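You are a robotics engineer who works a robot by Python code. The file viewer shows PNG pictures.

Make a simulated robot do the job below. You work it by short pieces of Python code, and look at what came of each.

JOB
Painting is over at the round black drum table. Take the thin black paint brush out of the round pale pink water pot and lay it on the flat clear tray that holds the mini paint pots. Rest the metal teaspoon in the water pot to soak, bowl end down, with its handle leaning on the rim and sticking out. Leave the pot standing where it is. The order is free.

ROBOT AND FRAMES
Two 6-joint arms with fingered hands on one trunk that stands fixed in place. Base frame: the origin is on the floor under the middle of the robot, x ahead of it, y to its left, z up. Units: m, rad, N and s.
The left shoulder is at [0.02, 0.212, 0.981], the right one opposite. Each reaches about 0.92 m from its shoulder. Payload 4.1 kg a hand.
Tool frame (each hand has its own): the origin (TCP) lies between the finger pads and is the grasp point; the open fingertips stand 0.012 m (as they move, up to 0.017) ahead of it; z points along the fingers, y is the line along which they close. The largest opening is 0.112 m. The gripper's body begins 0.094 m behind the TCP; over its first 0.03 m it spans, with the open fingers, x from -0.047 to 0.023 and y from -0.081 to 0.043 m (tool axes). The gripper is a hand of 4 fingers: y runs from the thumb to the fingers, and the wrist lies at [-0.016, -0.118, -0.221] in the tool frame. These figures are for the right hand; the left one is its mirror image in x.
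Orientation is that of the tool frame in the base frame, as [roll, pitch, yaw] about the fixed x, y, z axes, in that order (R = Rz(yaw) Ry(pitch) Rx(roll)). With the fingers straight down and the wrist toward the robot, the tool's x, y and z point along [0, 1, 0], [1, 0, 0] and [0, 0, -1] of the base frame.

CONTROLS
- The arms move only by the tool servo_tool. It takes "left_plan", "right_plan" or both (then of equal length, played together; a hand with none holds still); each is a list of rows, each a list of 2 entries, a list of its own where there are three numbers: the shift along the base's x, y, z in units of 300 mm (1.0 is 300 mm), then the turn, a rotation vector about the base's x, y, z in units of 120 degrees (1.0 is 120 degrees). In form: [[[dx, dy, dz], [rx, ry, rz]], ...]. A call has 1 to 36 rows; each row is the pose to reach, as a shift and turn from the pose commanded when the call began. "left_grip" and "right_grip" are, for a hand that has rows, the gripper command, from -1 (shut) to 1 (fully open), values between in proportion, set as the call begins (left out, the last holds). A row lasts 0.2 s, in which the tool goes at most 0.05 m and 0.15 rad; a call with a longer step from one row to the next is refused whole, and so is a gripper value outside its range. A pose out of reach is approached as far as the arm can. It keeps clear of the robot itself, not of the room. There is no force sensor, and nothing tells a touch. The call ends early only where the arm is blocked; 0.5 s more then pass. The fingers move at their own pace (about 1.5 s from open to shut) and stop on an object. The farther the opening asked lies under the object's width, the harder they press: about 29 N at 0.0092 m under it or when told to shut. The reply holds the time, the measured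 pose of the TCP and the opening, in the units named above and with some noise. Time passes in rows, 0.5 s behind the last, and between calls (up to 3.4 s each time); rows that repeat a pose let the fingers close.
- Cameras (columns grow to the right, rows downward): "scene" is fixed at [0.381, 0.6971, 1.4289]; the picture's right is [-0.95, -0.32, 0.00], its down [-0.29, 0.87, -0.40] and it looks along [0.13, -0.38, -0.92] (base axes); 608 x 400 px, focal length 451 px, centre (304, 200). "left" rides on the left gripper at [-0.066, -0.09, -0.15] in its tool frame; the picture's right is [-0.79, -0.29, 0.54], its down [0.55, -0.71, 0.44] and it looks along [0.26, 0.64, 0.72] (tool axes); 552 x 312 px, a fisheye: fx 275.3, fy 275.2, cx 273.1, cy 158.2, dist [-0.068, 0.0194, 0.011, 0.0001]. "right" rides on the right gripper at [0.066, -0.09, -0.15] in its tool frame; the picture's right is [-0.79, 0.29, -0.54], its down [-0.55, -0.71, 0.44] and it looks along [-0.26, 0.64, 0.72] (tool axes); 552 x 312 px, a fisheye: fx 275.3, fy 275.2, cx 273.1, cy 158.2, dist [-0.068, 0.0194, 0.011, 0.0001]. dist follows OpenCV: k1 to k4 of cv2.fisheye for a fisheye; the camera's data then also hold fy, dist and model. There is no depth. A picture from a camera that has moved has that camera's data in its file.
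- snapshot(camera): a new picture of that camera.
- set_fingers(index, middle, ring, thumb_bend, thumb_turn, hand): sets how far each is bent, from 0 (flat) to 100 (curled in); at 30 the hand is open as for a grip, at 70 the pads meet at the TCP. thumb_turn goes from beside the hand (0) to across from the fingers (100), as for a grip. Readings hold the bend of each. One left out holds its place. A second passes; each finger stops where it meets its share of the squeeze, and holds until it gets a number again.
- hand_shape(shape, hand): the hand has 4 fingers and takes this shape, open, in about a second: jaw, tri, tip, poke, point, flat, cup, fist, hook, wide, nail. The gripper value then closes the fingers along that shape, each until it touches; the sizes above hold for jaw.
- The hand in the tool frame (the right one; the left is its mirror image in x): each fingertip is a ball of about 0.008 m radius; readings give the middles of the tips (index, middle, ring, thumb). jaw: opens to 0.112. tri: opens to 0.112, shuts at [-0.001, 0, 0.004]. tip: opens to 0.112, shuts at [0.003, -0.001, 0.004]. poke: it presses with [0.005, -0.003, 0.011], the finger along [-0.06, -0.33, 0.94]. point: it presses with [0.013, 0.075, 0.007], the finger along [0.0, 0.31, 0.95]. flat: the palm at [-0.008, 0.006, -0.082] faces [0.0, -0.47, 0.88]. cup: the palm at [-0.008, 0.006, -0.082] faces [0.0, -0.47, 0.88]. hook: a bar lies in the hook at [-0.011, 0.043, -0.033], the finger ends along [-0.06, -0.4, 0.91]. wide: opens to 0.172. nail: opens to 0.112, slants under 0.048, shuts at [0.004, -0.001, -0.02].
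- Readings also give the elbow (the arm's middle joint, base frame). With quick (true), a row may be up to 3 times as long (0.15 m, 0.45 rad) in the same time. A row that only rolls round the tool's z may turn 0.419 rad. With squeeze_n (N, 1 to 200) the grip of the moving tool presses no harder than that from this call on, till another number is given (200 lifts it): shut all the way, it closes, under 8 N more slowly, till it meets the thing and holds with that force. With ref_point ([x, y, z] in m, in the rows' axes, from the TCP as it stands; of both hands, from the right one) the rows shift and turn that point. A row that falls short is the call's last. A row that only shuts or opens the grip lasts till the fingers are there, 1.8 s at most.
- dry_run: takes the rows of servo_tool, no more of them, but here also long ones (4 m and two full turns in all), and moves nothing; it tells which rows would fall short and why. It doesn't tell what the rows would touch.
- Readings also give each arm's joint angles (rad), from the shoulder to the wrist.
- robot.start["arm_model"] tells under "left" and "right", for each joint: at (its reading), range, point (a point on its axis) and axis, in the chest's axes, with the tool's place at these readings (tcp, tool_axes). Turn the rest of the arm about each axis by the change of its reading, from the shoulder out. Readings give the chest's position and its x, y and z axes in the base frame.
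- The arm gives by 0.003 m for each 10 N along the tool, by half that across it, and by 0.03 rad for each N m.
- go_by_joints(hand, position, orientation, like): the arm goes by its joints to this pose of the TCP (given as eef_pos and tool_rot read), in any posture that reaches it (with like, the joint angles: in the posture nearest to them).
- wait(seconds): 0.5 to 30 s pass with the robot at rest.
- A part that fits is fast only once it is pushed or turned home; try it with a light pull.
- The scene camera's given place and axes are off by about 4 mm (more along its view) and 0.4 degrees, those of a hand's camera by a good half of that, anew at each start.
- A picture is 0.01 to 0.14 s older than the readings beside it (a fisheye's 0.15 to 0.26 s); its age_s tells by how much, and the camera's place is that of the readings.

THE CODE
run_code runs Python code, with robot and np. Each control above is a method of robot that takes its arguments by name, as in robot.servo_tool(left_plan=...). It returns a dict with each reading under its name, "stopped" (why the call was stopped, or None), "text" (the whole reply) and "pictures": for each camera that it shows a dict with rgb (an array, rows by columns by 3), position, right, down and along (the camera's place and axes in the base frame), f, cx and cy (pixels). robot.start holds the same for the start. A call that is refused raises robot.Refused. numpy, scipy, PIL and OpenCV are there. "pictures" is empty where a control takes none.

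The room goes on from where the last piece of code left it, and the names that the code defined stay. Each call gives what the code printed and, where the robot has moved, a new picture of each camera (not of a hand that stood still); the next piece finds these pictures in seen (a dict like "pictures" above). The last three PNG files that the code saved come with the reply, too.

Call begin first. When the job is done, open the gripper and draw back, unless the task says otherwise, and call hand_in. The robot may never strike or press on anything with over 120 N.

Request:
begin()

```text
The code runs in /workdir/runs/start0.
t: 0.0
left_eef_pos: [0.2947, 0.5696, 0.7782]
left_tool_rot: [3.14, 0.001, 2.332]
left_grip_width: 0.1115
left_shape: jaw
left_bend: [30.0, 30.0, 30.0, 30.0, 97.0]
left_fingertips: [[-0.0122, 0.0632, 0.0041], [0.0105, 0.0643, 0.0034], [0.0335, 0.0635, -0.0002], [-0.0001, -0.0645, 0.0022]]
left_joint angles: [0.801, 0.311, 0.0, 2.229, 0.459, -0.34, -0.637]
left_elbow: [0.1231, 0.4304, 1.2661]
right_eef_pos: [0.5665, 0.1614, 0.8086]
right_tool_rot: [-3.14, 0.001, 2.333]
right_grip_width: 0.1115
right_shape: jaw
right_bend: [30.0, 30.0, 30.0, 30.0, 97.0]
right_fingertips: [[0.0119, 0.0629, 0.0041], [-0.0108, 0.0636, 0.0036], [-0.0343, 0.0641, -0.0008], [0.0001, -0.0641, 0.0019]]
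right_joint angles: [-0.538, 1.033, 0.0, 1.656, -1.567, 0.122, 1.232]
right_elbow: [0.3121, -0.104, 1.1854]
chest position: [0.0007, -0.0001, 0.98]
chest axes: [[1.0, 0.0, 0.0], [0.0, 1.0, 0.0], [0.0, 0.0, 1.0]]
at 0 s; pictures: scene, right, left
```

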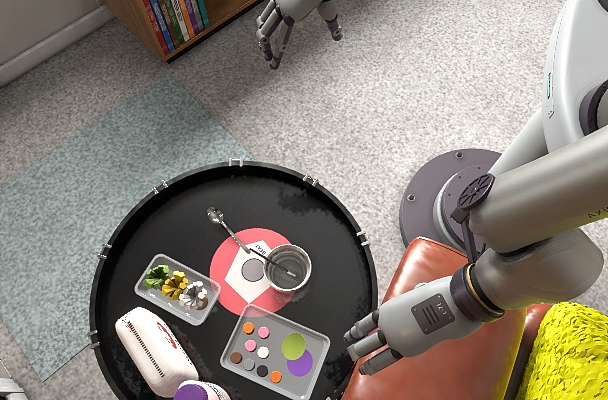

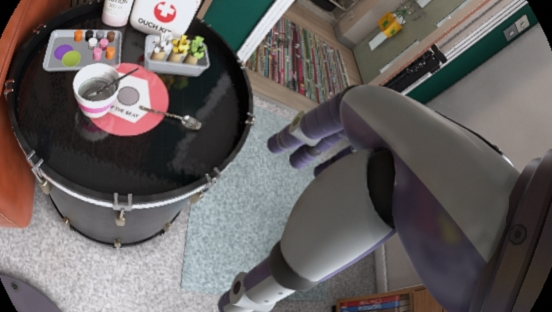

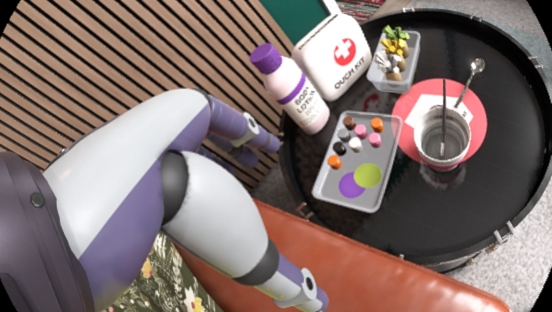

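```python
from PIL import Image
import cv2, os, json
st=robot.start
print(st.keys())
for k,p in st['pictures'].items():
    print(k,{a:(b if a!='rgb' else b.shape) for a,b in p.items()})
print(st['arm_model'])
def big(p,name,s=3,box=None):
    im=Image.fromarray(p['rgb'])
    if box: im=im.crop(box)
    im=im.resize((int(im.width*s),int(im.height*s)),Image.BICUBIC); im.save(name)
P0=st['pictures']
big(P0['scene'],'a.png',4,(80,150,400,400))
big(P0['right'],'b.png',5,(0,0,280,200))
big(P0['left'],'c.png',5,(270,0,552,240))
```

```text
dict_keys(['stopped', 'text', 't', 'left_eef_pos', 'left_tool_rot', 'left_grip_width', 'left_shape', 'left_bend', 'left_fingertips', 'left_joint angles', 'left_elbow', 'right_eef_pos', 'right_tool_rot', 'right_grip_width', 'right_shape', 'right_bend', 'right_fingertips', 'right_joint angles', 'right_elbow', 'chest position', 'chest axes', 'pictures', 'arm_model'])
scene {'position': array([0.381 , 0.6971, 1.4289]), 'right': array([-0.9473, -0.3203,  0.    ]), 'down': array([-0.2932,  0.8672, -0.4026]), 'along': array([ 0.1289, -0.3814, -0.9154]), 'f': 450.8, 'cx': 304.0, 'cy': 200.0, 'age_s': 0.098, 'rgb': (400, 608, 3)}
right {'position': array([0.456 , 0.1496, 0.9592]), 'right': array([ 0.7549, -0.3746,  0.5383]), 'down': array([-0.1322, -0.8909, -0.4346]), 'along': array([ 0.6424,  0.2568, -0.7221]), 'f': 275.3, 'cx': 273.1, 'cy': 158.2, 'fy': 275.2, 'dist': array([-0.068 ,  0.0194,  0.011 ,  0.0001]), 'model': 'fisheye', 'age_s': 0.233, 'rgb': (312, 552, 3)}
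left {'position': array([0.2756, 0.461 , 0.9279]), 'right': array([ 0.3407, -0.7705, -0.5388]), 'down': array([-0.8949, -0.0901, -0.437 ]), 'along': array([ 0.2882,  0.631 , -0.7202]), 'f': 275.3, 'cx': 273.1, 'cy': 158.2, 'fy': 275.2, 'dist': array([-0.068 ,  0.0194,  0.011 ,  0.0001]), 'model': 'fisheye', 'age_s': 0.21, 'rgb': (312, 552, 3)}
{'left': {'at': [0.8018, 0.31084, 0.0, 2.22913, 0.45832, -0.34051, -0.63705], 'range': [[-2.25147, 2.25147], [-1.46608, 2.05949], [0.0, 0.0], [0.03491, 2.56563], [-2.86234, 2.86234], [-2.00713, 2.00713], [-3.00197, 3.00197]], 'point': [[0.02, 0.1566, -0.1514], [0.02, 0.2119, 0.0], [0.0437, 0.2714, 0.0915], [0.1232, 0.4298, 0.2859], [0.1794, 0.466, 0.2157], [0.1984, 0.5009, 0.0187], [0.2289, 0.5299, -0.0371]], 'axis': [[0.0, 0.3429, 0.9394], [-0.7186, 0.6532, -0.2385], [0.0, 0.0, 0.0], [-0.7186, 0.6532, -0.2385], [-0.3936, -0.0994, 0.9139], [-0.8981, 0.2537, -0.3592], [-0.4365, -0.415, 0.7982]], 'slides': [False, False, False, False, False, False, False], 'tcp': [0.2956, 0.5704, -0.2025], 'tool_axes': [[-0.6901, 0.7237, -0.0011], [0.7237, 0.6901, 0.0007], [0.0013, -0.0004, -1.0]]}, 'right': {'at': [-0.53704, 1.03411, 0.0, 1.65614, -1.56765, 0.12287, 1.2322], 'range': [[-2.25147, 2.25147], [-1.46608, 2.05949], [0.0, 0.0], [0.03491, 2.56563], [-2.86234, 2.86234], [-2.00713, 2.00713], [-3.00197, 3.00197]], 'point': [[0.02, -0.1566, -0.1514], [0.02, -0.2119, 0.0], [0.1025, -0.1854, 0.0705], [0.3108, -0.1038, 0.2088], [0.3726, -0.047, 0.1604], [0.4926, 0.0695, 0.049], [0.5231, 0.0985, -0.0069]], 'axis': [[0.0, 0.3429, -0.9394], [-0.5115, 0.8072, 0.2946], [0.0, 0.0, 0.0], [-0.5115, 0.8072, 0.2946], [0.3748, 0.5182, -0.7688], [-0.7748, -0.2803, -0.5667], [0.4344, 0.4152, -0.7993]], 'slides': [False, False, False, False, False, False, False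], 'tcp': [0.5665, 0.1629, -0.1725], 'tool_axes': [[-0.6907, 0.7232, 0.0003], [0.7232, 0.6907, -0.0011], [-0.001, -0.0005, -1.0]]}}
at 0 s; pictures: a.png, b.png, c.png
```

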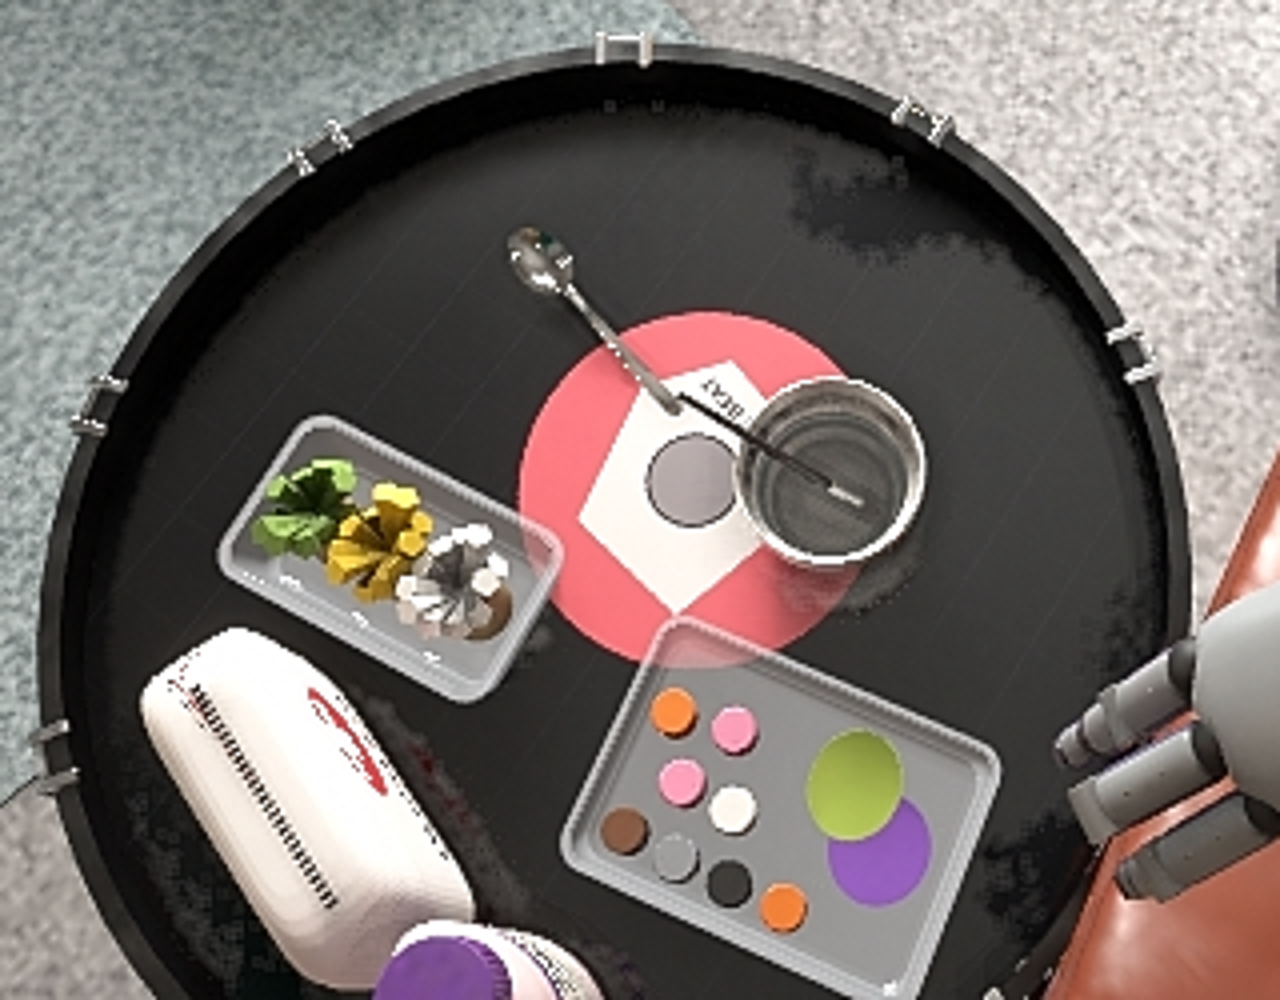

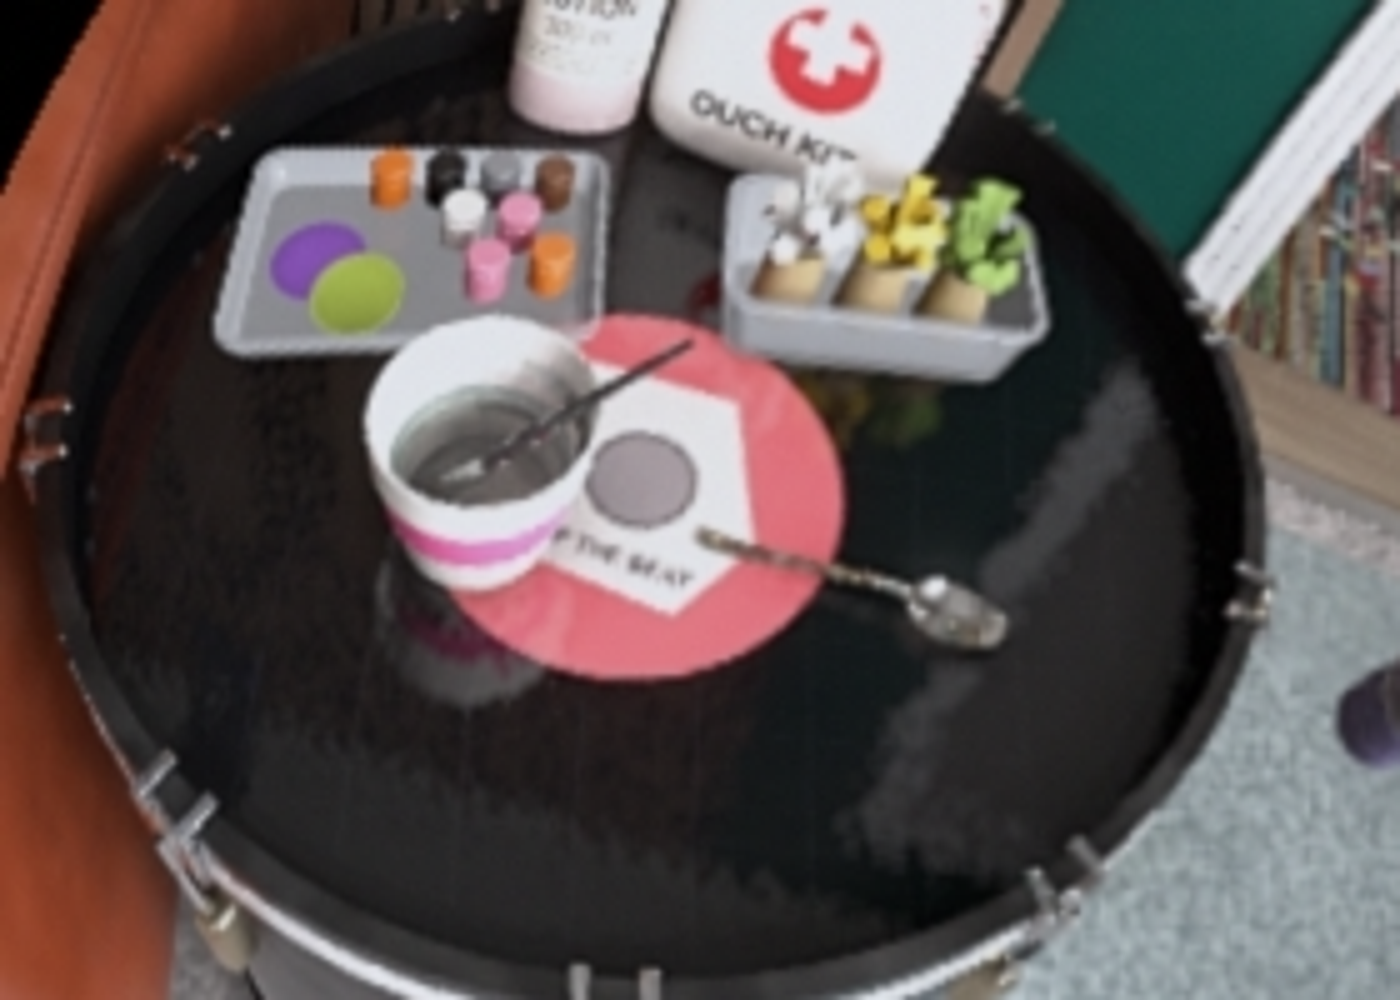

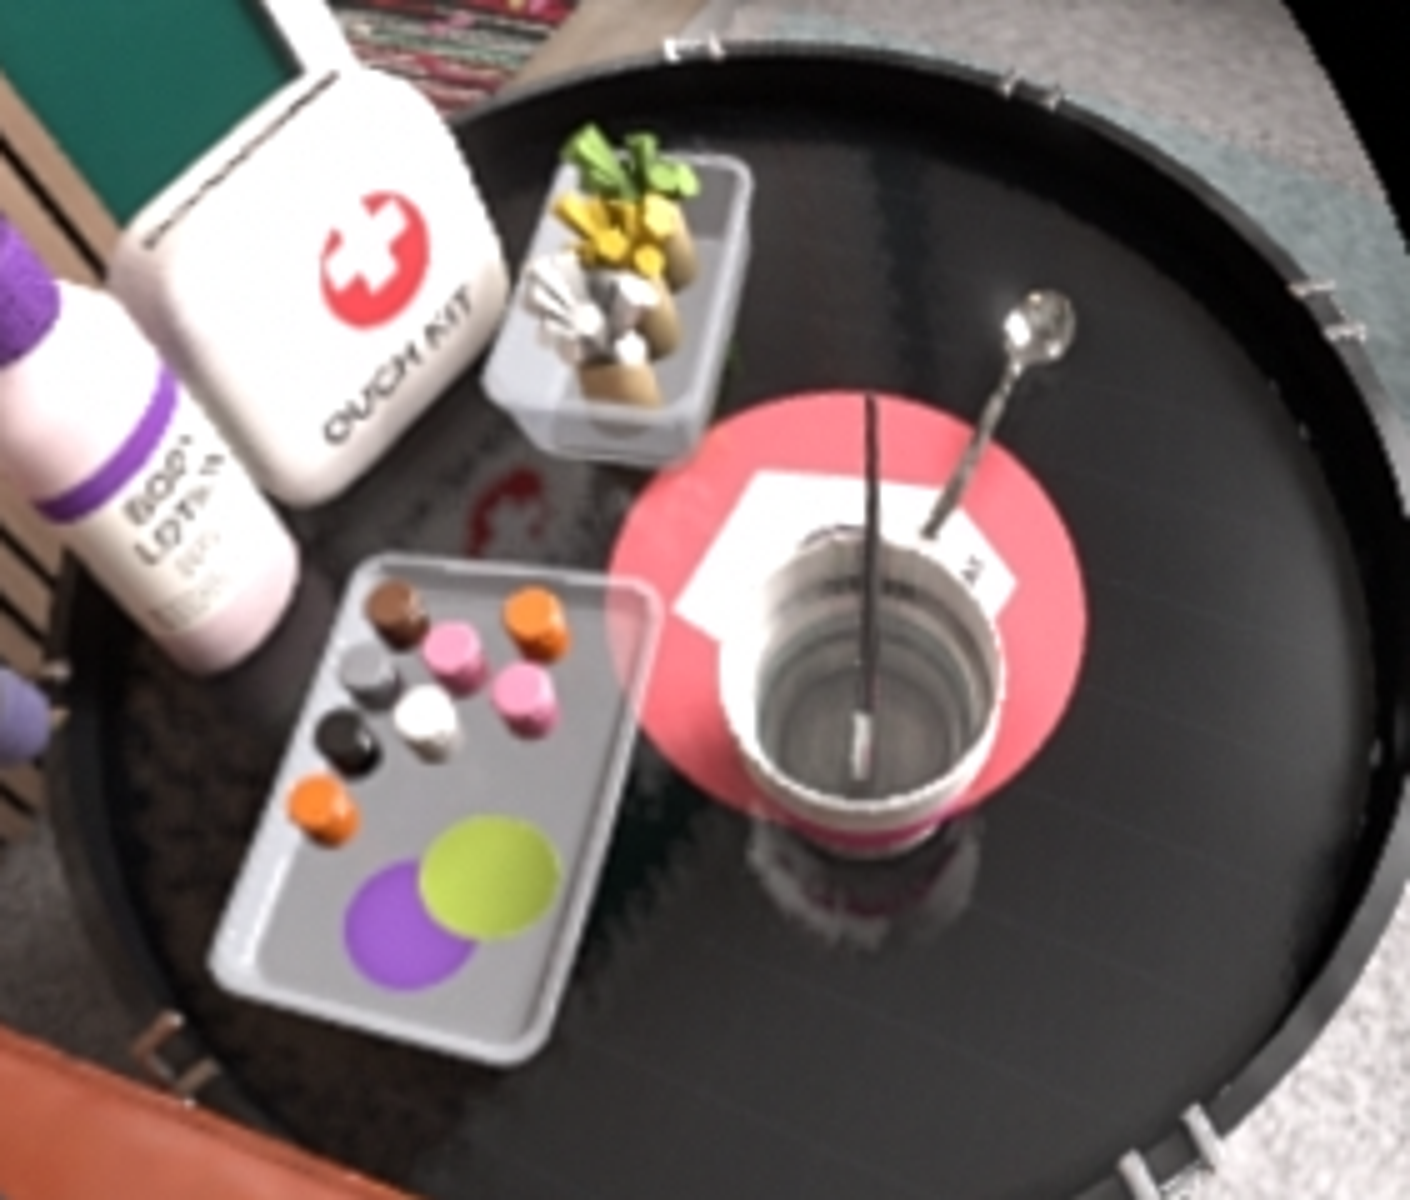

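```python
from scipy.spatial.transform import Rotation as Rot
np.set_printoptions(precision=4,suppress=True,linewidth=160)
def ray(p,u,v):
    if p.get('model')=='fisheye':
        x=(u-p['cx'])/p['f']; y=(v-p['cy'])/p['fy']
        td=np.hypot(x,y); k=p['dist']; th=td
        for _ in range(30):
            f=th*(1+k[0]*th**2+k[1]*th**4+k[2]*th**6+k[3]*th**8)-td
            df=1+3*k[0]*th**2+5*k[1]*th**4+7*k[2]*th**6+9*k[3]*th**8
            th-=f/df
        s=np.sin(th)/max(td,1e-9); d=np.array([x*s,y*s,np.cos(th)])
    else:
        d=np.array([(u-p['cx'])/p['f'],(v-p['cy'])/p['f'],1.]); d/=np.linalg.norm(d)
    w=d[0]*p['right']+d[1]*p['down']+d[2]*p['along']
    return np.array(p['position']),w/np.linalg.norm(w)
def proj(p,X):
    X=np.array(X,float)-p['position']
    x,y,z=X@p['right'],X@p['down'],X@p['along']
    if p.get('model')=='fisheye':
        r=np.hypot(x,y); th=np.arctan2(r,z); k=p['dist']
        td=th*(1+k[0]*th**2+k[1]*th**4+k[2]*th**6+k[3]*th**8)
        return np.array([p['cx']+p['f']*td*x/np.maximum(r,1e-9),p['cy']+p['fy']*td*y/np.maximum(r,1e-9)]).T
    return np.array([p['cx']+p['f']*x/z,p['cy']+p['f']*y/z]).T
def tri(obs):
    A=np.zeros((3,3));b=np.zeros(3);rs=[]
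    for p,(u,v) in obs:
        o,d=ray(p,u,v);M=np.eye(3)-np.outer(d,d);A+=M;b+=M@o;rs.append((o,d))
    X=np.linalg.solve(A,b)
    return X,[round(float(np.linalg.norm(np.cross(X-o,d))),4) for o,d in rs]
def onz(p,uv,z):
    o,d=ray(p,*uv); return o+d*(z-o[2])/d[2]
S=lambda x,y:(P0['scene'],(80+x/4,150+y/4))
Rr=lambda x,y:(P0['right'],(x/5,y/5))
L=lambda x,y:(P0['left'],(270+x/5,y/5))
F={'brushtop':[S(680,395),Rr(692,343),L(870,396)],
'brushlow':[S(860,502),Rr(445,478),L(858,776)],
'ferrule':[S(830,487),Rr(482,467),L(862,712)],
'sp_end':[S(680,412),Rr(697,535),L(928,537)],
'sp_tip':[S(518,230),Rr(1005,635),L(1050,290)],
'sp_neck':[S(565,288),Rr(908,592),L(1015,368)],
'pent1':[S(675,612),L(675,608)],
'pent2':[S(580,520),Rr(740,403),L(758,470)],
'pent4':[S(732,360),Rr(672,612),L(1017,582)],
'green':[S(855,785),Rr(357,293),L(489,877)],
'purple':[S(880,850),Rr(318,260),L(412,925)],
'orange1':[S(673,711),Rr(553,247),L(531,612)],
'orange2':[S(783,908),Rr(391,163),L(316,800)],
'brown':[S(623,832),Rr(555,168),L(391,603)],
'pink1':[S(733,729),Rr(488,254),L(523,690)],
'potc':[S(830,472),Rr(484,411),L(862,672)],
'trayA':[S(675,615),L(657,585)],
'trayB':[S(1000,760),Rr(220,350),L(530,1062)],
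'trayD':[S(562,858),Rr(608,155),L(368,555)],
}
for k,v in F.items(): print(k,*tri(v))
```

```text
brushtop [0.5632 0.4831 0.6033] [0.0011, 0.0009, 0.0011]
brushlow [0.4725 0.4874 0.5302] [0.0013, 0.0015, 0.0004]
ferrule [0.489  0.4866 0.5378] [0.0016, 0.0012, 0.0021]
sp_end [0.5812 0.4666 0.5072] [0.0012, 0.0009, 0.001]
sp_tip [0.7019 0.4031 0.5159] [0.0032, 0.0022, 0.0049]
sp_neck [0.6634 0.4254 0.514 ] [0.0024, 0.0019, 0.003]
pent1 [0.5439 0.5653 0.5077] [0.0002, 0.0002]
pent2 [0.6102 0.537  0.5057] [0.002, 0.0018, 0.0008]
pent4 [0.565  0.4311 0.5072] [0.0011, 0.0008, 0.0011]
green [0.4312 0.615  0.5081] [0.0016, 0.0005, 0.0011]
purple [0.4102 0.6392 0.5075] [0.0018, 0.0004, 0.0015]
orange1 [0.524  0.6131 0.5312] [0.0009, 0.0005, 0.0004]
orange2 [0.4434 0.6787 0.5297] [0.0014, 0.0003, 0.0017]
brown [0.5264 0.6714 0.529 ] [0.0014, 0.0002, 0.0015]
pink1 [0.4934 0.6112 0.5297] [0.0008, 0.0004, 0.0008]
potc [0.4873 0.4867 0.5683] [0.001, 0.001, 0.0002]
trayA [0.5404 0.5689 0.5268] [0.0008, 0.0008]
trayB [0.3684 0.582  0.5143] [0.0022, 0.0007, 0.0017]
trayD [0.5533 0.6911 0.5208] [0.0037, 0.0023, 0.0017]
at 0 s; pictures: none, as the robot has not moved
```

```python
def RM(rpy): return Rot.from_euler('xyz',rpy).as_matrix()
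last=dict(st)
def pose(h='left',r=None):
    r=r or last
    return np.array(r[h+'_eef_pos']),RM(r[h+'_tool_rot'])
cmd={h:pose(h) for h in('left','right')}
def rows_to(p,R,h='left',v=0.03,w=0.1,nmin=1,start=None):
    p0,R0=start or cmd[h]
    dp=np.array(p)-p0; rv=Rot.from_matrix(R@R0.T).as_rotvec()
    n=max(nmin,int(np.ceil(max(np.linalg.norm(dp)/v,np.linalg.norm(rv)/w))))
    return [[(dp*(i/n)/0.3).tolist(),(rv*(i/n)/np.radians(120)).tolist()] for i in range(1,n+1)]
def show(r,h='left'):
    print('t',r['t'],'stop',r['stopped'],'pos',r[h+'_eef_pos'],'rot',r[h+'_tool_rot'],'w',r[h+'_grip_width'])
def move(p,R=None,h='left',v=0.03,w=0.1,hold=1,grip=None,quiet=False,**kw):
    global last
    if R is None: R=cmd[h][1]
    rows=rows_to(p,R,h,v,w)
    assert len(rows)+hold<=36,len(rows)
    rows+= [rows[-1]]*hold
    a={h+'_plan':rows}
    if grip is not None: a[h+'_grip']=grip
    r=robot.servo_tool(**a,**kw); last=r
    pm,Rm=pose(h,r)
    e=np.linalg.norm(pm-p); er=np.linalg.norm(Rot.from_matrix(Rm@R.T).as_rotvec())
    if r['stopped'] or e>0.008:
        print('!!',r['text']); cmd[h]=(pm,Rm)
    else: cmd[h]=(np.array(p,float),R)
    if not quiet: show(r,h); print('  err',pm-p,round(er,4))
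    return r
def frame(y,z):
    z=np.array(z,float);z/=np.linalg.norm(z);y=np.array(y,float);y-=z*(y@z);y/=np.linalg.norm(y)
    return np.column_stack([np.cross(y,z),y,z])
def dry(poses,h='left'):
    p0,R0=cmd[h]
    rows=[[((np.array(p)-p0)/0.3).tolist(),(Rot.from_matrix(R@R0.T).as_rotvec()/np.radians(120)).tolist()] for p,R in poses]
    r=robot.dry_run(**{h+'_plan':rows}); print(r['text']); return r
r=robot.hand_shape(shape='nail',hand='left'); last=r; print(r['text'])
a=np.radians(40)
Rb=frame([0,1,0],[np.sin(a),0,-np.cos(a)])
Rd=frame([0,1,0],[0,0,-1])
Rs=frame([0.465,0.885,0],[0,0,-1])
dry([([0.53,0.485,0.72],Rb),([0.565,0.483,0.58],Rb)])
dry([([0.50,0.59,0.72],Rd),([0.50,0.59,0.50],Rd)])
dry([([0.60,0.455,0.72],Rs),([0.60,0.455,0.49],Rs)])
for ang in (-28,-60,-90):
    hh=np.array([np.cos(np.radians(ang)),np.sin(np.radians(ang)),0]); a=np.radians(50)
    Rp=frame(np.cross([0,0,1],hh),-hh*np.sin(a)+np.array([0,0,-np.cos(a)]))
    dry([(np.array([0.487,0.487,0.72])-hh*0.06,Rp),(np.array([0.487,0.487,0.59])-hh*0.06,Rp)])
```

```text
t: 0.9
left_eef_pos: [0.2946, 0.5696, 0.7782]
left_tool_rot: [3.14, 0.001, 2.332]
left_grip_width: 0.1082
left_shape: nail
left_bend: [31.0, 90.0, 89.0, 30.0, 97.0]
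left_fingertips: [[-0.0121, 0.0621, 0.0034], [0.0107, -0.0149, -0.0329], [0.0268, -0.0185, -0.0382], [-0.0001, -0.0645, 0.0022]]
left_joint angles: [0.801, 0.311, 0.0, 2.229, 0.459, -0.34, -0.637]
left_elbow: [0.1231, 0.4304, 1.2661]
right_eef_pos: [0.5665, 0.1614, 0.8085]
right_tool_rot: [-3.14, 0.001, 2.333]
right_grip_width: 0.1115
right_shape: jaw
right_bend: [30.0, 30.0, 30.0, 30.0, 97.0]
right_fingertips: [[0.0119, 0.0629, 0.0041], [-0.0108, 0.0636, 0.0036], [-0.0343, 0.0641, -0.0008], [0.0001, -0.0641, 0.0019]]
right_joint angles: [-0.538, 1.035, 0.0, 1.656, -1.567, 0.122, 1.232]
right_elbow: [0.3121, -0.104, 1.1854]
chest position: [0.0007, -0.0001, 0.98]
chest axes: [[1.0, 0.0, 0.0], [0.0, 1.0, 0.0], [0.0, 0.0, 1.0]]
every row is in reach
left fingertips at the last pose, as now bent (base frame): [[0.578, 0.546, 0.584], [0.536, 0.469, 0.598], [0.521, 0.466, 0.591], [0.567, 0.42, 0.578]]
every row is in reach
left fingertips at the last pose, as now bent (base frame): [[0.513, 0.653, 0.496], [0.49, 0.576, 0.533], [0.474, 0.573, 0.537], [0.501, 0.527, 0.498]]
every row is in reach
left fingertips at the last pose, as now bent (base frame): [[0.64, 0.505, 0.486], [0.584, 0.448, 0.523], [0.569, 0.452, 0.527], [0.571, 0.399, 0.488]]
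every row is in reach
left fingertips at the last pose, as now bent (base frame): [[0.468, 0.569, 0.578], [0.444, 0.494, 0.62], [0.436, 0.495, 0.634], [0.404, 0.46, 0.589]]
every row is in reach
left fingertips at the last pose, as now bent (base frame): [[0.514, 0.567, 0.578], [0.454, 0.517, 0.62], [0.448, 0.521, 0.634], [0.402, 0.509, 0.589]]
every row is in reach
left fingertips at the last pose, as now bent (base frame): [[0.55, 0.543, 0.578], [0.473, 0.53, 0.62], [0.47, 0.537, 0.634], [0.424, 0.549, 0.589]]
at 1 s; pictures: scene, left
```

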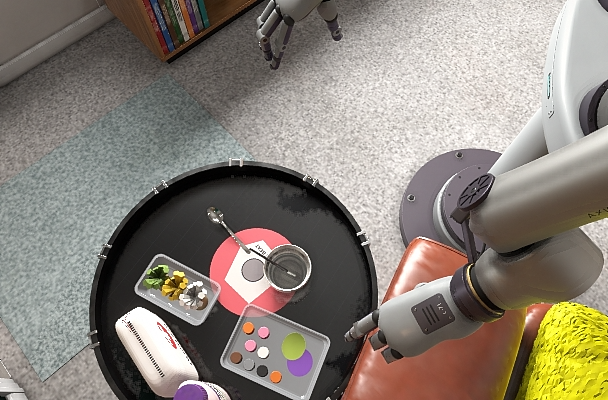

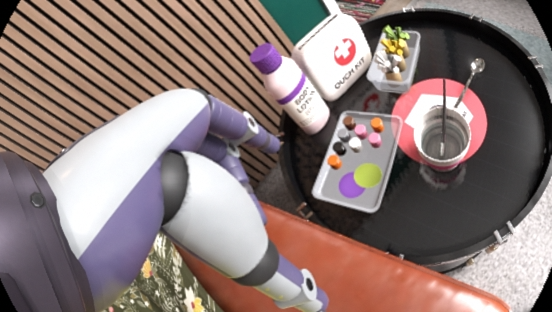

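```python
def grip(g,h='left',n=1,**kw):
    global last
    r=robot.servo_tool(**{h+'_plan':[[[0,0,0],[0,0,0]]]*n,h+'_grip':g},**kw); last=r
    print(g,'w',r[h+'_grip_width'],r[h+'_bend'],np.array(r[h+'_fingertips']).tolist())
    return r
r=robot.hand_shape(shape='tip',hand='left')
for g in(-0.3,-0.6,-0.9,-1): grip(g)
r=robot.hand_shape(shape='nail',hand='left')
for g in(-0.2,-0.4,-0.6,-0.7,-0.8,-0.9,-1): r=grip(g)
big(r['pictures']['left'],'a.png',2.5)
big(r['pictures']['scene'],'b.png',5,(320,250,520,400))
```

```text
-0.3 w 0.0394 [57.0, 91.0, 94.0, 55.0, 100.0] [[-0.0081, 0.0267, 0.0061], [0.0108, -0.0156, -0.0347], [0.0271, -0.0217, -0.0447], [0.0008, -0.028, 0.0023]]
-0.6 w 0.0189 [63.0, 91.0, 94.0, 63.0, 100.0] [[-0.0081, 0.0173, 0.0056], [0.0108, -0.0156, -0.0347], [0.0271, -0.0217, -0.0447], [0.0005, -0.0189, 0.003]]
-0.9 w 0.0075 [68.0, 90.0, 93.0, 68.0, 100.0] [[-0.007, 0.0102, 0.004], [0.0107, -0.0149, -0.0346], [0.0269, -0.0211, -0.0446], [-0.0009, -0.014, 0.0042]]
-1 w 0.0001 [72.0, 91.0, 96.0, 70.0, 100.0] [[-0.0063, 0.0004, 0.0023], [0.0102, -0.0151, -0.0359], [0.027, -0.0233, -0.0498], [0.0005, -0.0074, 0.0027]]
-0.2 w 0.0453 [63.0, 91.0, 93.0, 43.0, 100.0] [[-0.0085, 0.0306, -0.0184], [0.0104, -0.0156, -0.0337], [0.0266, -0.0215, -0.0452], [-0.001, -0.0296, -0.0179]]
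-0.4 w 0.032 [71.0, 92.0, 94.0, 50.0, 100.0] [[-0.0091, 0.0219, -0.0198], [0.0107, -0.0163, -0.0355], [0.0273, -0.0226, -0.0469], [-0.0009, -0.0236, -0.0197]]
-0.6 w 0.0224 [73.0, 91.0, 93.0, 50.0, 100.0] [[-0.0084, 0.0179, -0.0199], [0.0108, -0.0153, -0.0353], [0.0265, -0.0211, -0.0447], [-0.0013, -0.0195, -0.0214]]
-0.7 w 0.0178 [75.0, 91.0, 94.0, 50.0, 100.0] [[-0.0079, 0.0146, -0.0203], [0.0108, -0.0153, -0.0353], [0.0277, -0.0216, -0.0458], [-0.0008, -0.0173, -0.0207]]
-0.8 w 0.0112 [76.0, 91.0, 94.0, 50.0, 100.0] [[-0.0077, 0.0119, -0.0201], [0.0112, -0.016, -0.036], [0.0267, -0.021, -0.0462], [-0.0013, -0.0138, -0.0207]]
-0.9 w 0.0055 [77.0, 91.0, 94.0, 100.0, 100.0] [[-0.0083, 0.0091, -0.0197], [0.0121, -0.0163, -0.0358], [0.0267, -0.021, -0.0462], [-0.0011, -0.0109, -0.0214]]
-1 w 0.0002 [78.0, 91.0, 94.0, 100.0, 100.0] [[-0.0073, 0.0053, -0.0195], [0.0114, -0.015, -0.0345], [0.0267, -0.0216, -0.0447], [-0.0009, -0.0079, -0.021]]
Traceback (most recent call last):
  File "code4", line 11, in <module>
    big(r['pictures']['left'],'a.png',2.5)
        ~~~~~~~~~~~~~^^^^^^^^
KeyError: 'left'
at 16 s; pictures: scene, left
```

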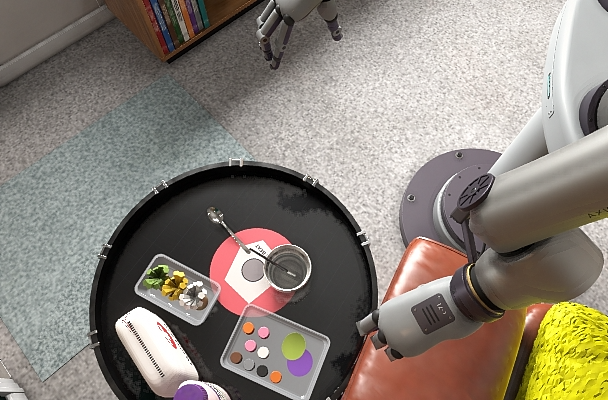

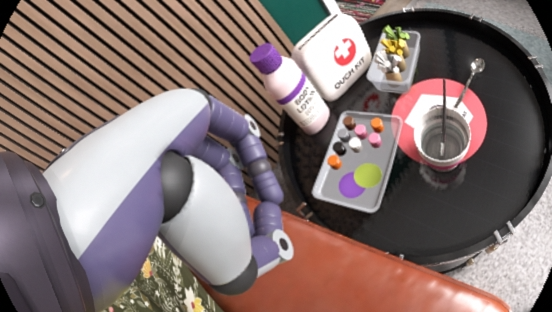

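```python
def snap(c): return robot.snapshot(camera=c)['pictures'][c]
V={}
r=move([0.42,0.50,0.76],Rd,grip=-0.5)
r=move([0.43,0.50,0.68],Rd,hold=2)
V['l1']=snap('left')
big(V['l1'],'a.png',3)
```

```text
t 18.2 stop None pos [0.4214, 0.5012, 0.7606] rot [3.141, -0.005, 3.14] w 0.0283
  err [0.0014 0.0012 0.0006] 0.0053
t 19.3 stop None pos [0.4328, 0.5006, 0.679] rot [-3.141, 0.0, 3.139] w 0.0283
  err [ 0.0028  0.0006 -0.001 ] 0.0027
at 19 s; pictures: scene, left, a.png
```

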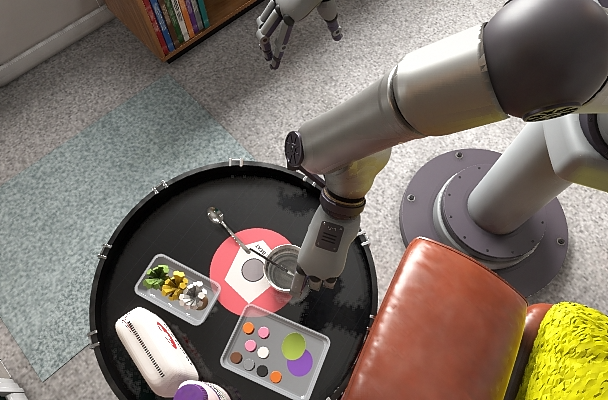

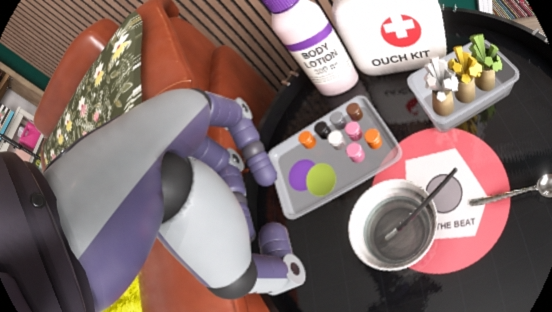

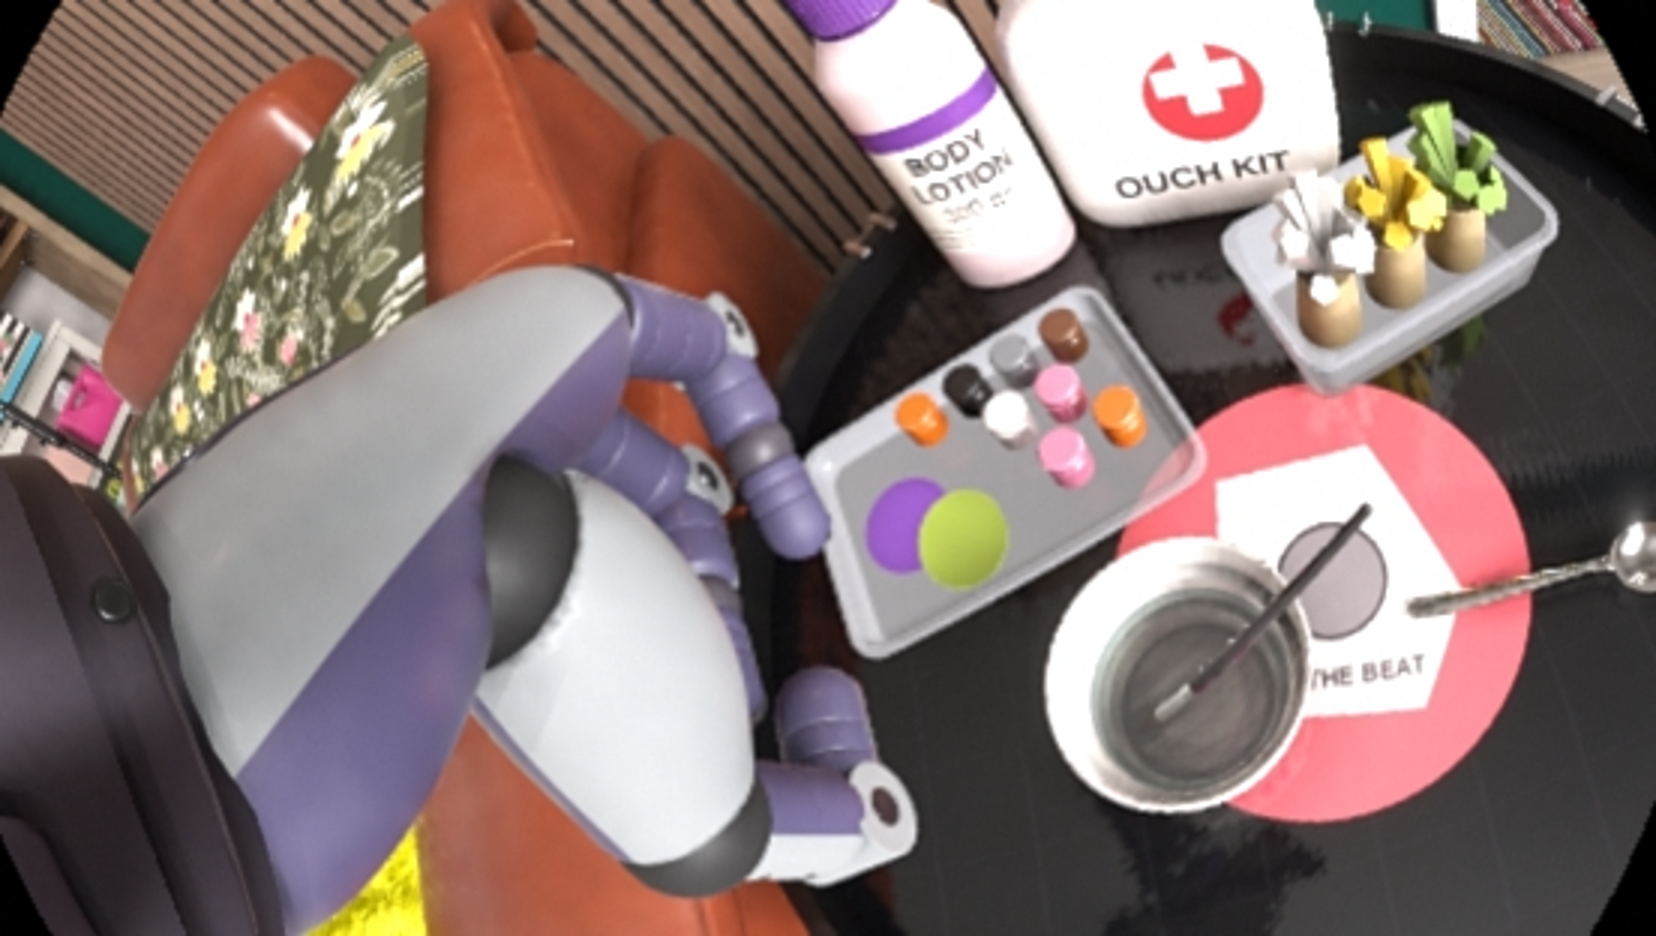

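```python
r=move([0.53,0.45,0.66],Rd,hold=2)
V['l2']=snap('left')
big(V['l2'],'a.png',5,(272,60,552,312))
r=robot.hand_shape(shape='fist',hand='right'); last=r
def campose(h,p,R):
    s=1 if h=='right' else -1
    return p+R@np.array([0.066*s,-0.09,-0.15])
Rr1=frame([0.85,0.3,0.45],[0.25,0.5,-0.83])
print(Rr1, campose('right',np.array([0.66,0.17,0.64]),Rr1))
dry([([0.66,0.17,0.70],Rr1),([0.66,0.17,0.64],Rr1)],'right')
# table rim
for uv in [(40,690),(90,405),(320,145),(625,45),(925,118),(1135,350),(1195,600),(1000,995)]:
    print(onz(*S(*uv),0.53))
```

```text
t 20.6 stop None pos [0.5312, 0.4509, 0.6584] rot [-3.141, -0.002, 3.139] w 0.0283
  err [ 0.0012  0.0009 -0.0016] 0.0033
[[-0.4702  0.8465  0.2498]
 [ 0.8114  0.3032  0.4997]
 [ 0.3472  0.4376 -0.8294]] [0.5153 0.1213 0.7479]
right hand would fall short: row 1, 2 (row 1: joint 4 at its end (1 is at the shoulder); short by 0.114 m and 0.541 rad; another posture of the arm reaches the last pose)
right fingertips at the last pose, as now bent (base frame): [[0.629, 0.147, 0.671], [0.634, 0.133, 0.662], [0.64, 0.118, 0.658], [0.663, 0.186, 0.676]]
[0.8186 0.7026 0.53  ]
[0.8664 0.5665 0.53  ]
[0.8194 0.393  0.53  ]
[0.6836 0.2809 0.53  ]
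[0.5083 0.2703 0.53  ]
[0.3611 0.3639 0.53  ]
[0.2976 0.4805 0.53  ]
[0.3358 0.6827 0.53  ]
at 22 s; pictures: scene, right, left, a.png
```

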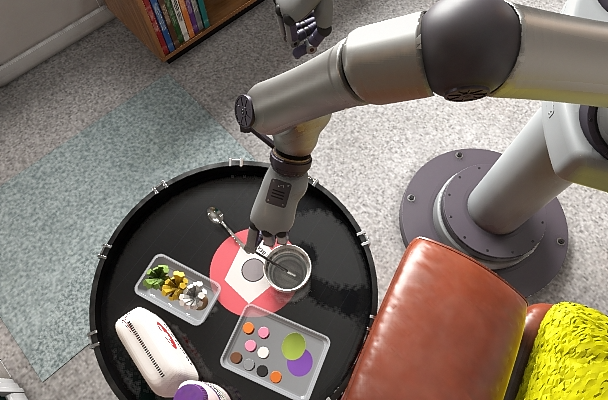

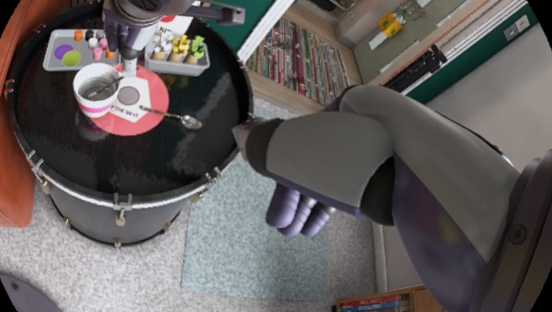

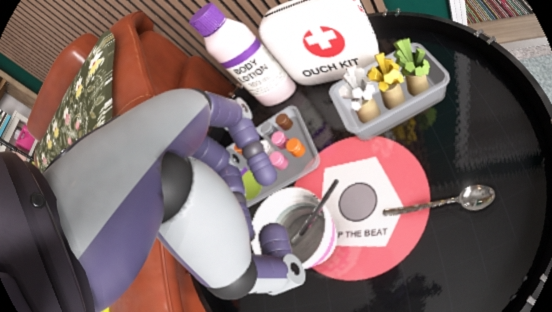

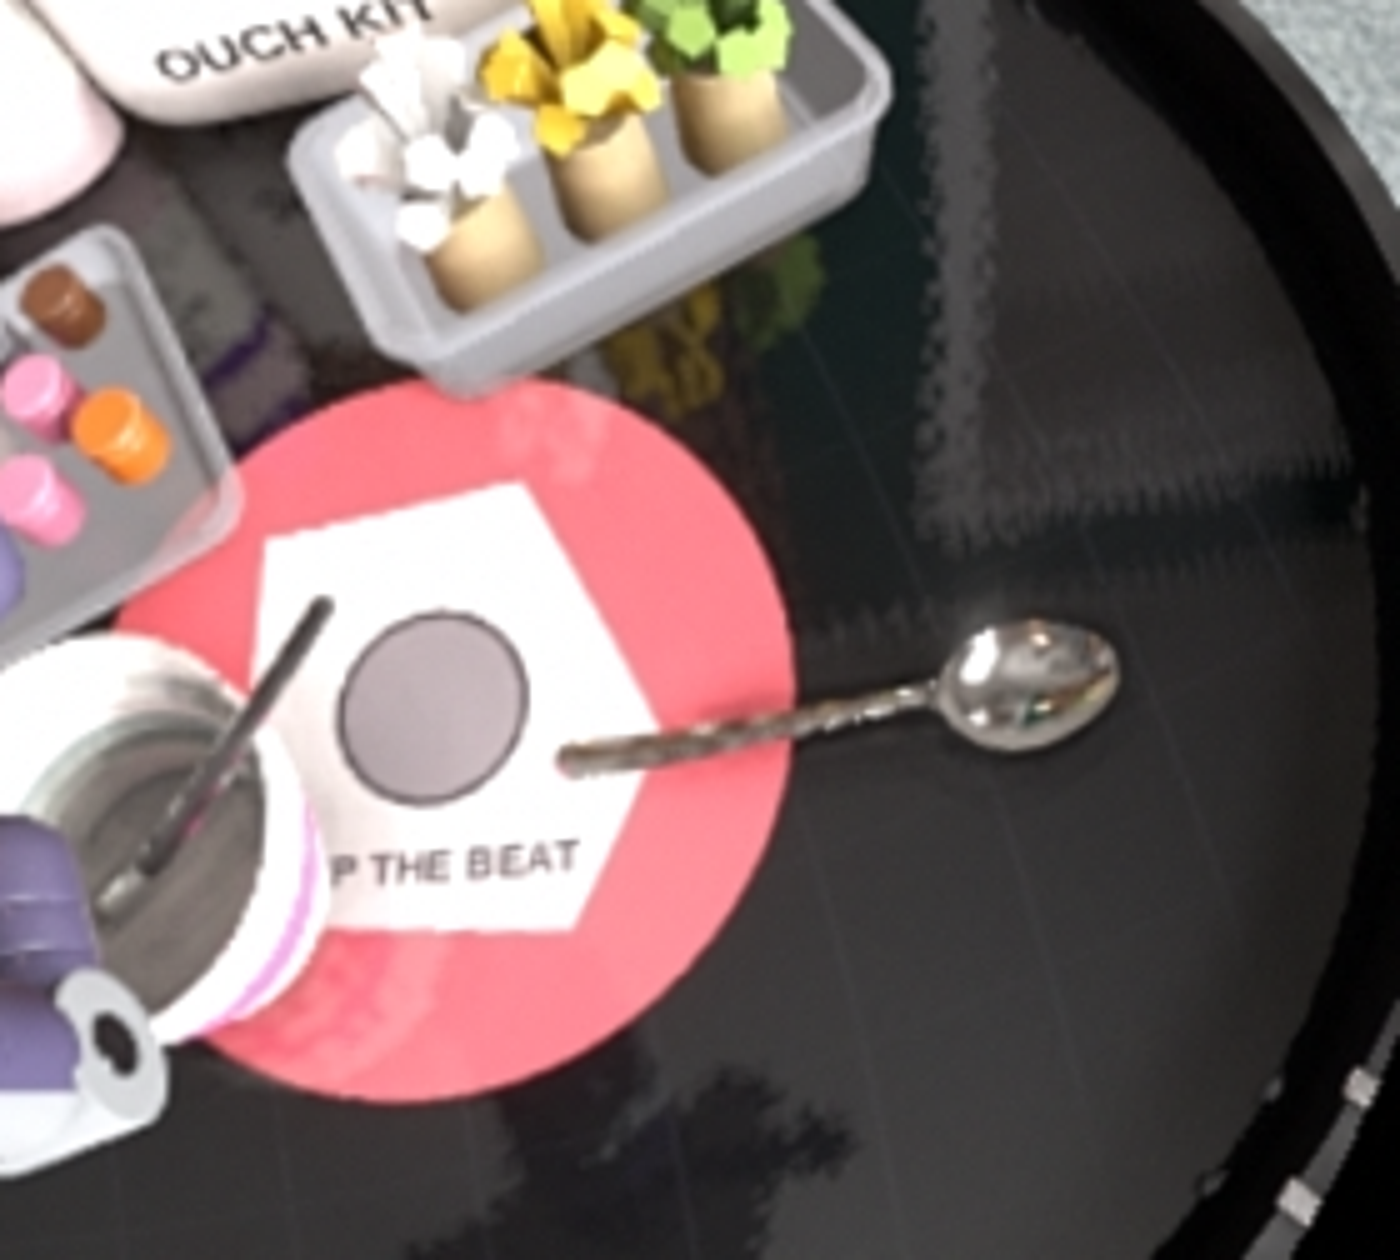

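```python
L1=lambda x,y:(V['l1'],(x/3,y/3))
L2=lambda x,y:(V['l2'],(272+x/5,60+y/5))
F['brushtop']+= [L1(1368,506),L2(327,600)]
F['brushlow']+= [L1(1158,717),L2(100,912)]
F['ferrule']+= [L1(1190,688),L2(140,868)]
F['sp_end']+= [L1(1408,608),L2(558,762)]
F['sp_tip']+= [L2(1120,672)]
F['sp_neck']+= [L1(1608,562),L2(940,692)]
F['pent1']+= [L1(1217,481),L2(266,541)]
F['pent2']+= [L1(1366,445),L2(522,482)]
F['pent4']+= [L1(1426,708),L2(574,932)]
F['green']+=[L1(963,539)]
F['orange1']+=[L1(1115,405),L2(108,422)]
F['pink1']+=[L1(1061,448),L2(25,486)]
for k in ['brushtop','brushlow','ferrule','sp_end','sp_tip','sp_neck','pent1','pent2','pent4','green','orange1','pink1']:
    print(k,*tri(F[k]),' left only',*tri([o for o in F[k] if o[0] is not P0['scene'] and o[0] is not P0['right']]))
from scipy.optimize import least_squares
rim=[S(830,376),S(927,470),S(832,568),S(734,472),S(897,403),S(900,538),S(763,540),
 L1(1045,690),L1(1180,812),L1(1310,650),L1(1190,537),L1(1090,585),L1(1085,775),L1(1275,757),
 Rr(364,415),Rr(500,315),Rr(604,395),L(720,660),L(1003,665),L(870,818)]
def res(q):
    return [np.linalg.norm(onz(p,uv,q[2])[:2]-q[:2])-q[3] for p,uv in rim]
s=least_squares(res,[0.487,0.487,0.57,0.045]); print(s.x,s.fun)
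Rr0=cmd['right'][1]
for pos in ([0.56,0.16,0.72],[0.54,0.16,0.66],[0.52,0.16,0.62]):
  for tilt in (0,15,30):
    Rq=Rot.from_rotvec([np.radians(tilt),0,0]).as_matrix()@Rr0
    print(pos,tilt,campose('right',np.array(pos),Rq),end=' ')
    p0,R0=cmd['right']
    print(robot.dry_run(right_plan=[[((np.array(pos)-p0)/0.3).tolist(),[tilt/120,0,0]]])['text'].split('\n')[0])
```

```text
brushtop [0.5663 0.4836 0.6008] [0.0038, 0.002, 0.0009, 0.0017, 0.0038]  left only [0.5694 0.485  0.5971] [0.0004, 0.0002, 0.0006]
brushlow [0.4751 0.4876 0.5259] [0.0037, 0.0027, 0.0008, 0.0029, 0.0024]  left only [0.4767 0.4882 0.5221] [0.0004, 0.001, 0.0006]
ferrule [0.4915 0.4875 0.5344] [0.0042, 0.0021, 0.0013, 0.0022, 0.0029]  left only [0.4937 0.4884 0.5327] [0.0001, 0.0002, 0.0003]
sp_end [0.5843 0.4675 0.5046] [0.0041, 0.0016, 0.0004, 0.0022, 0.0038]  left only [0.5875 0.4688 0.5001] [0.0012, 0.0007, 0.0006]
sp_tip [0.7042 0.4027 0.5147] [0.0044, 0.0015, 0.005, 0.004]  left only [0.7125 0.4047 0.5059] [0.0021, 0.0021]
sp_neck [0.6664 0.4256 0.5124] [0.0041, 0.0013, 0.0036, 0.0013, 0.0043]  left only [0.6735 0.427  0.5009] [0.0006, 0.0004, 0.0007]
pent1 [0.5484 0.5662 0.502 ] [0.0039, 0.0007, 0.0018, 0.0026]  left only [0.5502 0.5682 0.4992] [0.001, 0.0004, 0.0007]
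pent2 [0.6133 0.5374 0.5031] [0.0045, 0.0013, 0.0011, 0.0018, 0.0037]  left only [0.6172 0.5395 0.4976] [0.0003, 0.0002, 0.0005]
pent4 [0.5685 0.4311 0.5034] [0.0041, 0.0027, 0.0011, 0.0022, 0.0041]  left only [0.5721 0.4316 0.497 ] [0.0002, 0.0001, 0.0001]
green [0.4331 0.6157 0.5051] [0.0033, 0.002, 0.0005, 0.0045]  left only [0.4363 0.6188 0.498 ] [0.0001, 0.0001]
orange1 [0.5275 0.6144 0.5267] [0.004, 0.0035, 0.0004, 0.0025, 0.004]  left only [0.5305 0.6169 0.5221] [0.0004, 0.0003, 0.0002]
pink1 [0.4968 0.613  0.5251] [0.0037, 0.0038, 0.0008, 0.0024, 0.0043]  left only [0.4994 0.6152 0.5208] [0.0014, 0.0004, 0.0011]
[0.4893 0.4864 0.568  0.0469] [ 0.0013  0.0034  0.0014 -0.0028  0.0024  0.0031 -0.0018 -0.0044 -0.0022  0.0019  0.0019 -0.0024 -0.0061 -0.0004  0.0018  0.0025  0.0003 -0.0001 -0.0014
  0.0017]
[0.56, 0.16, 0.72] 0 [0.4494 0.1459 0.8701] every row is in reach
[0.56, 0.16, 0.72] 15 [0.4494 0.1075 0.8613] right hand would fall short: row 1 (row 1: joint 4 at its end (1 is at the shoulder); short by 0.06 m and 0.192 rad; another posture of the arm reaches the last pose)
[0.56, 0.16, 0.72] 30 [0.4494 0.0727 0.8429] right hand would fall short: row 1 (row 1: the arm can't take that pose from this posture; short by 0.084 m and 0.489 rad; another posture of the arm reaches the last pose)
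[0.54, 0.16, 0.66] 0 [0.4294 0.1459 0.8101] every row is in reach
[0.54, 0.16, 0.66] 15 [0.4294 0.1075 0.8013] right hand would fall short: row 1 (row 1: joint 4 at its end (1 is at the shoulder); short by 0.105 m and 0.209 rad; another posture of the arm reaches the last pose)
[0.54, 0.16, 0.66] 30 [0.4294 0.0727 0.7829] right hand would fall short: row 1 (row 1: joint 4 at its end (1 is at the shoulder); short by 0.128 m and 0.436 rad; another posture of the arm reaches the last pose)
[0.52, 0.16, 0.62] 0 [0.4094 0.1459 0.7701] right hand would fall short: row 1 (row 1: joint 4 at its end (1 is at the shoulder); short by 0.014 m and 0.017 rad; another posture of the arm reaches the last pose)
[0.52, 0.16, 0.62] 15 [0.4094 0.1075 0.7613] right hand would fall short: row 1 (row 1: joint 4 at its end (1 is at the shoulder); short by 0.135 m and 0.209 rad; another posture of the arm reaches the last pose)
[0.52, 0.16, 0.62] 30 [0.4094 0.0727 0.7429] right hand would fall short: row 1 (row 1: joint 4 at its end (1 is at the shoulder); short by 0.164 m and 0.436 rad; another posture of the arm reaches the last pose)
at 22 s; pictures: scene
```

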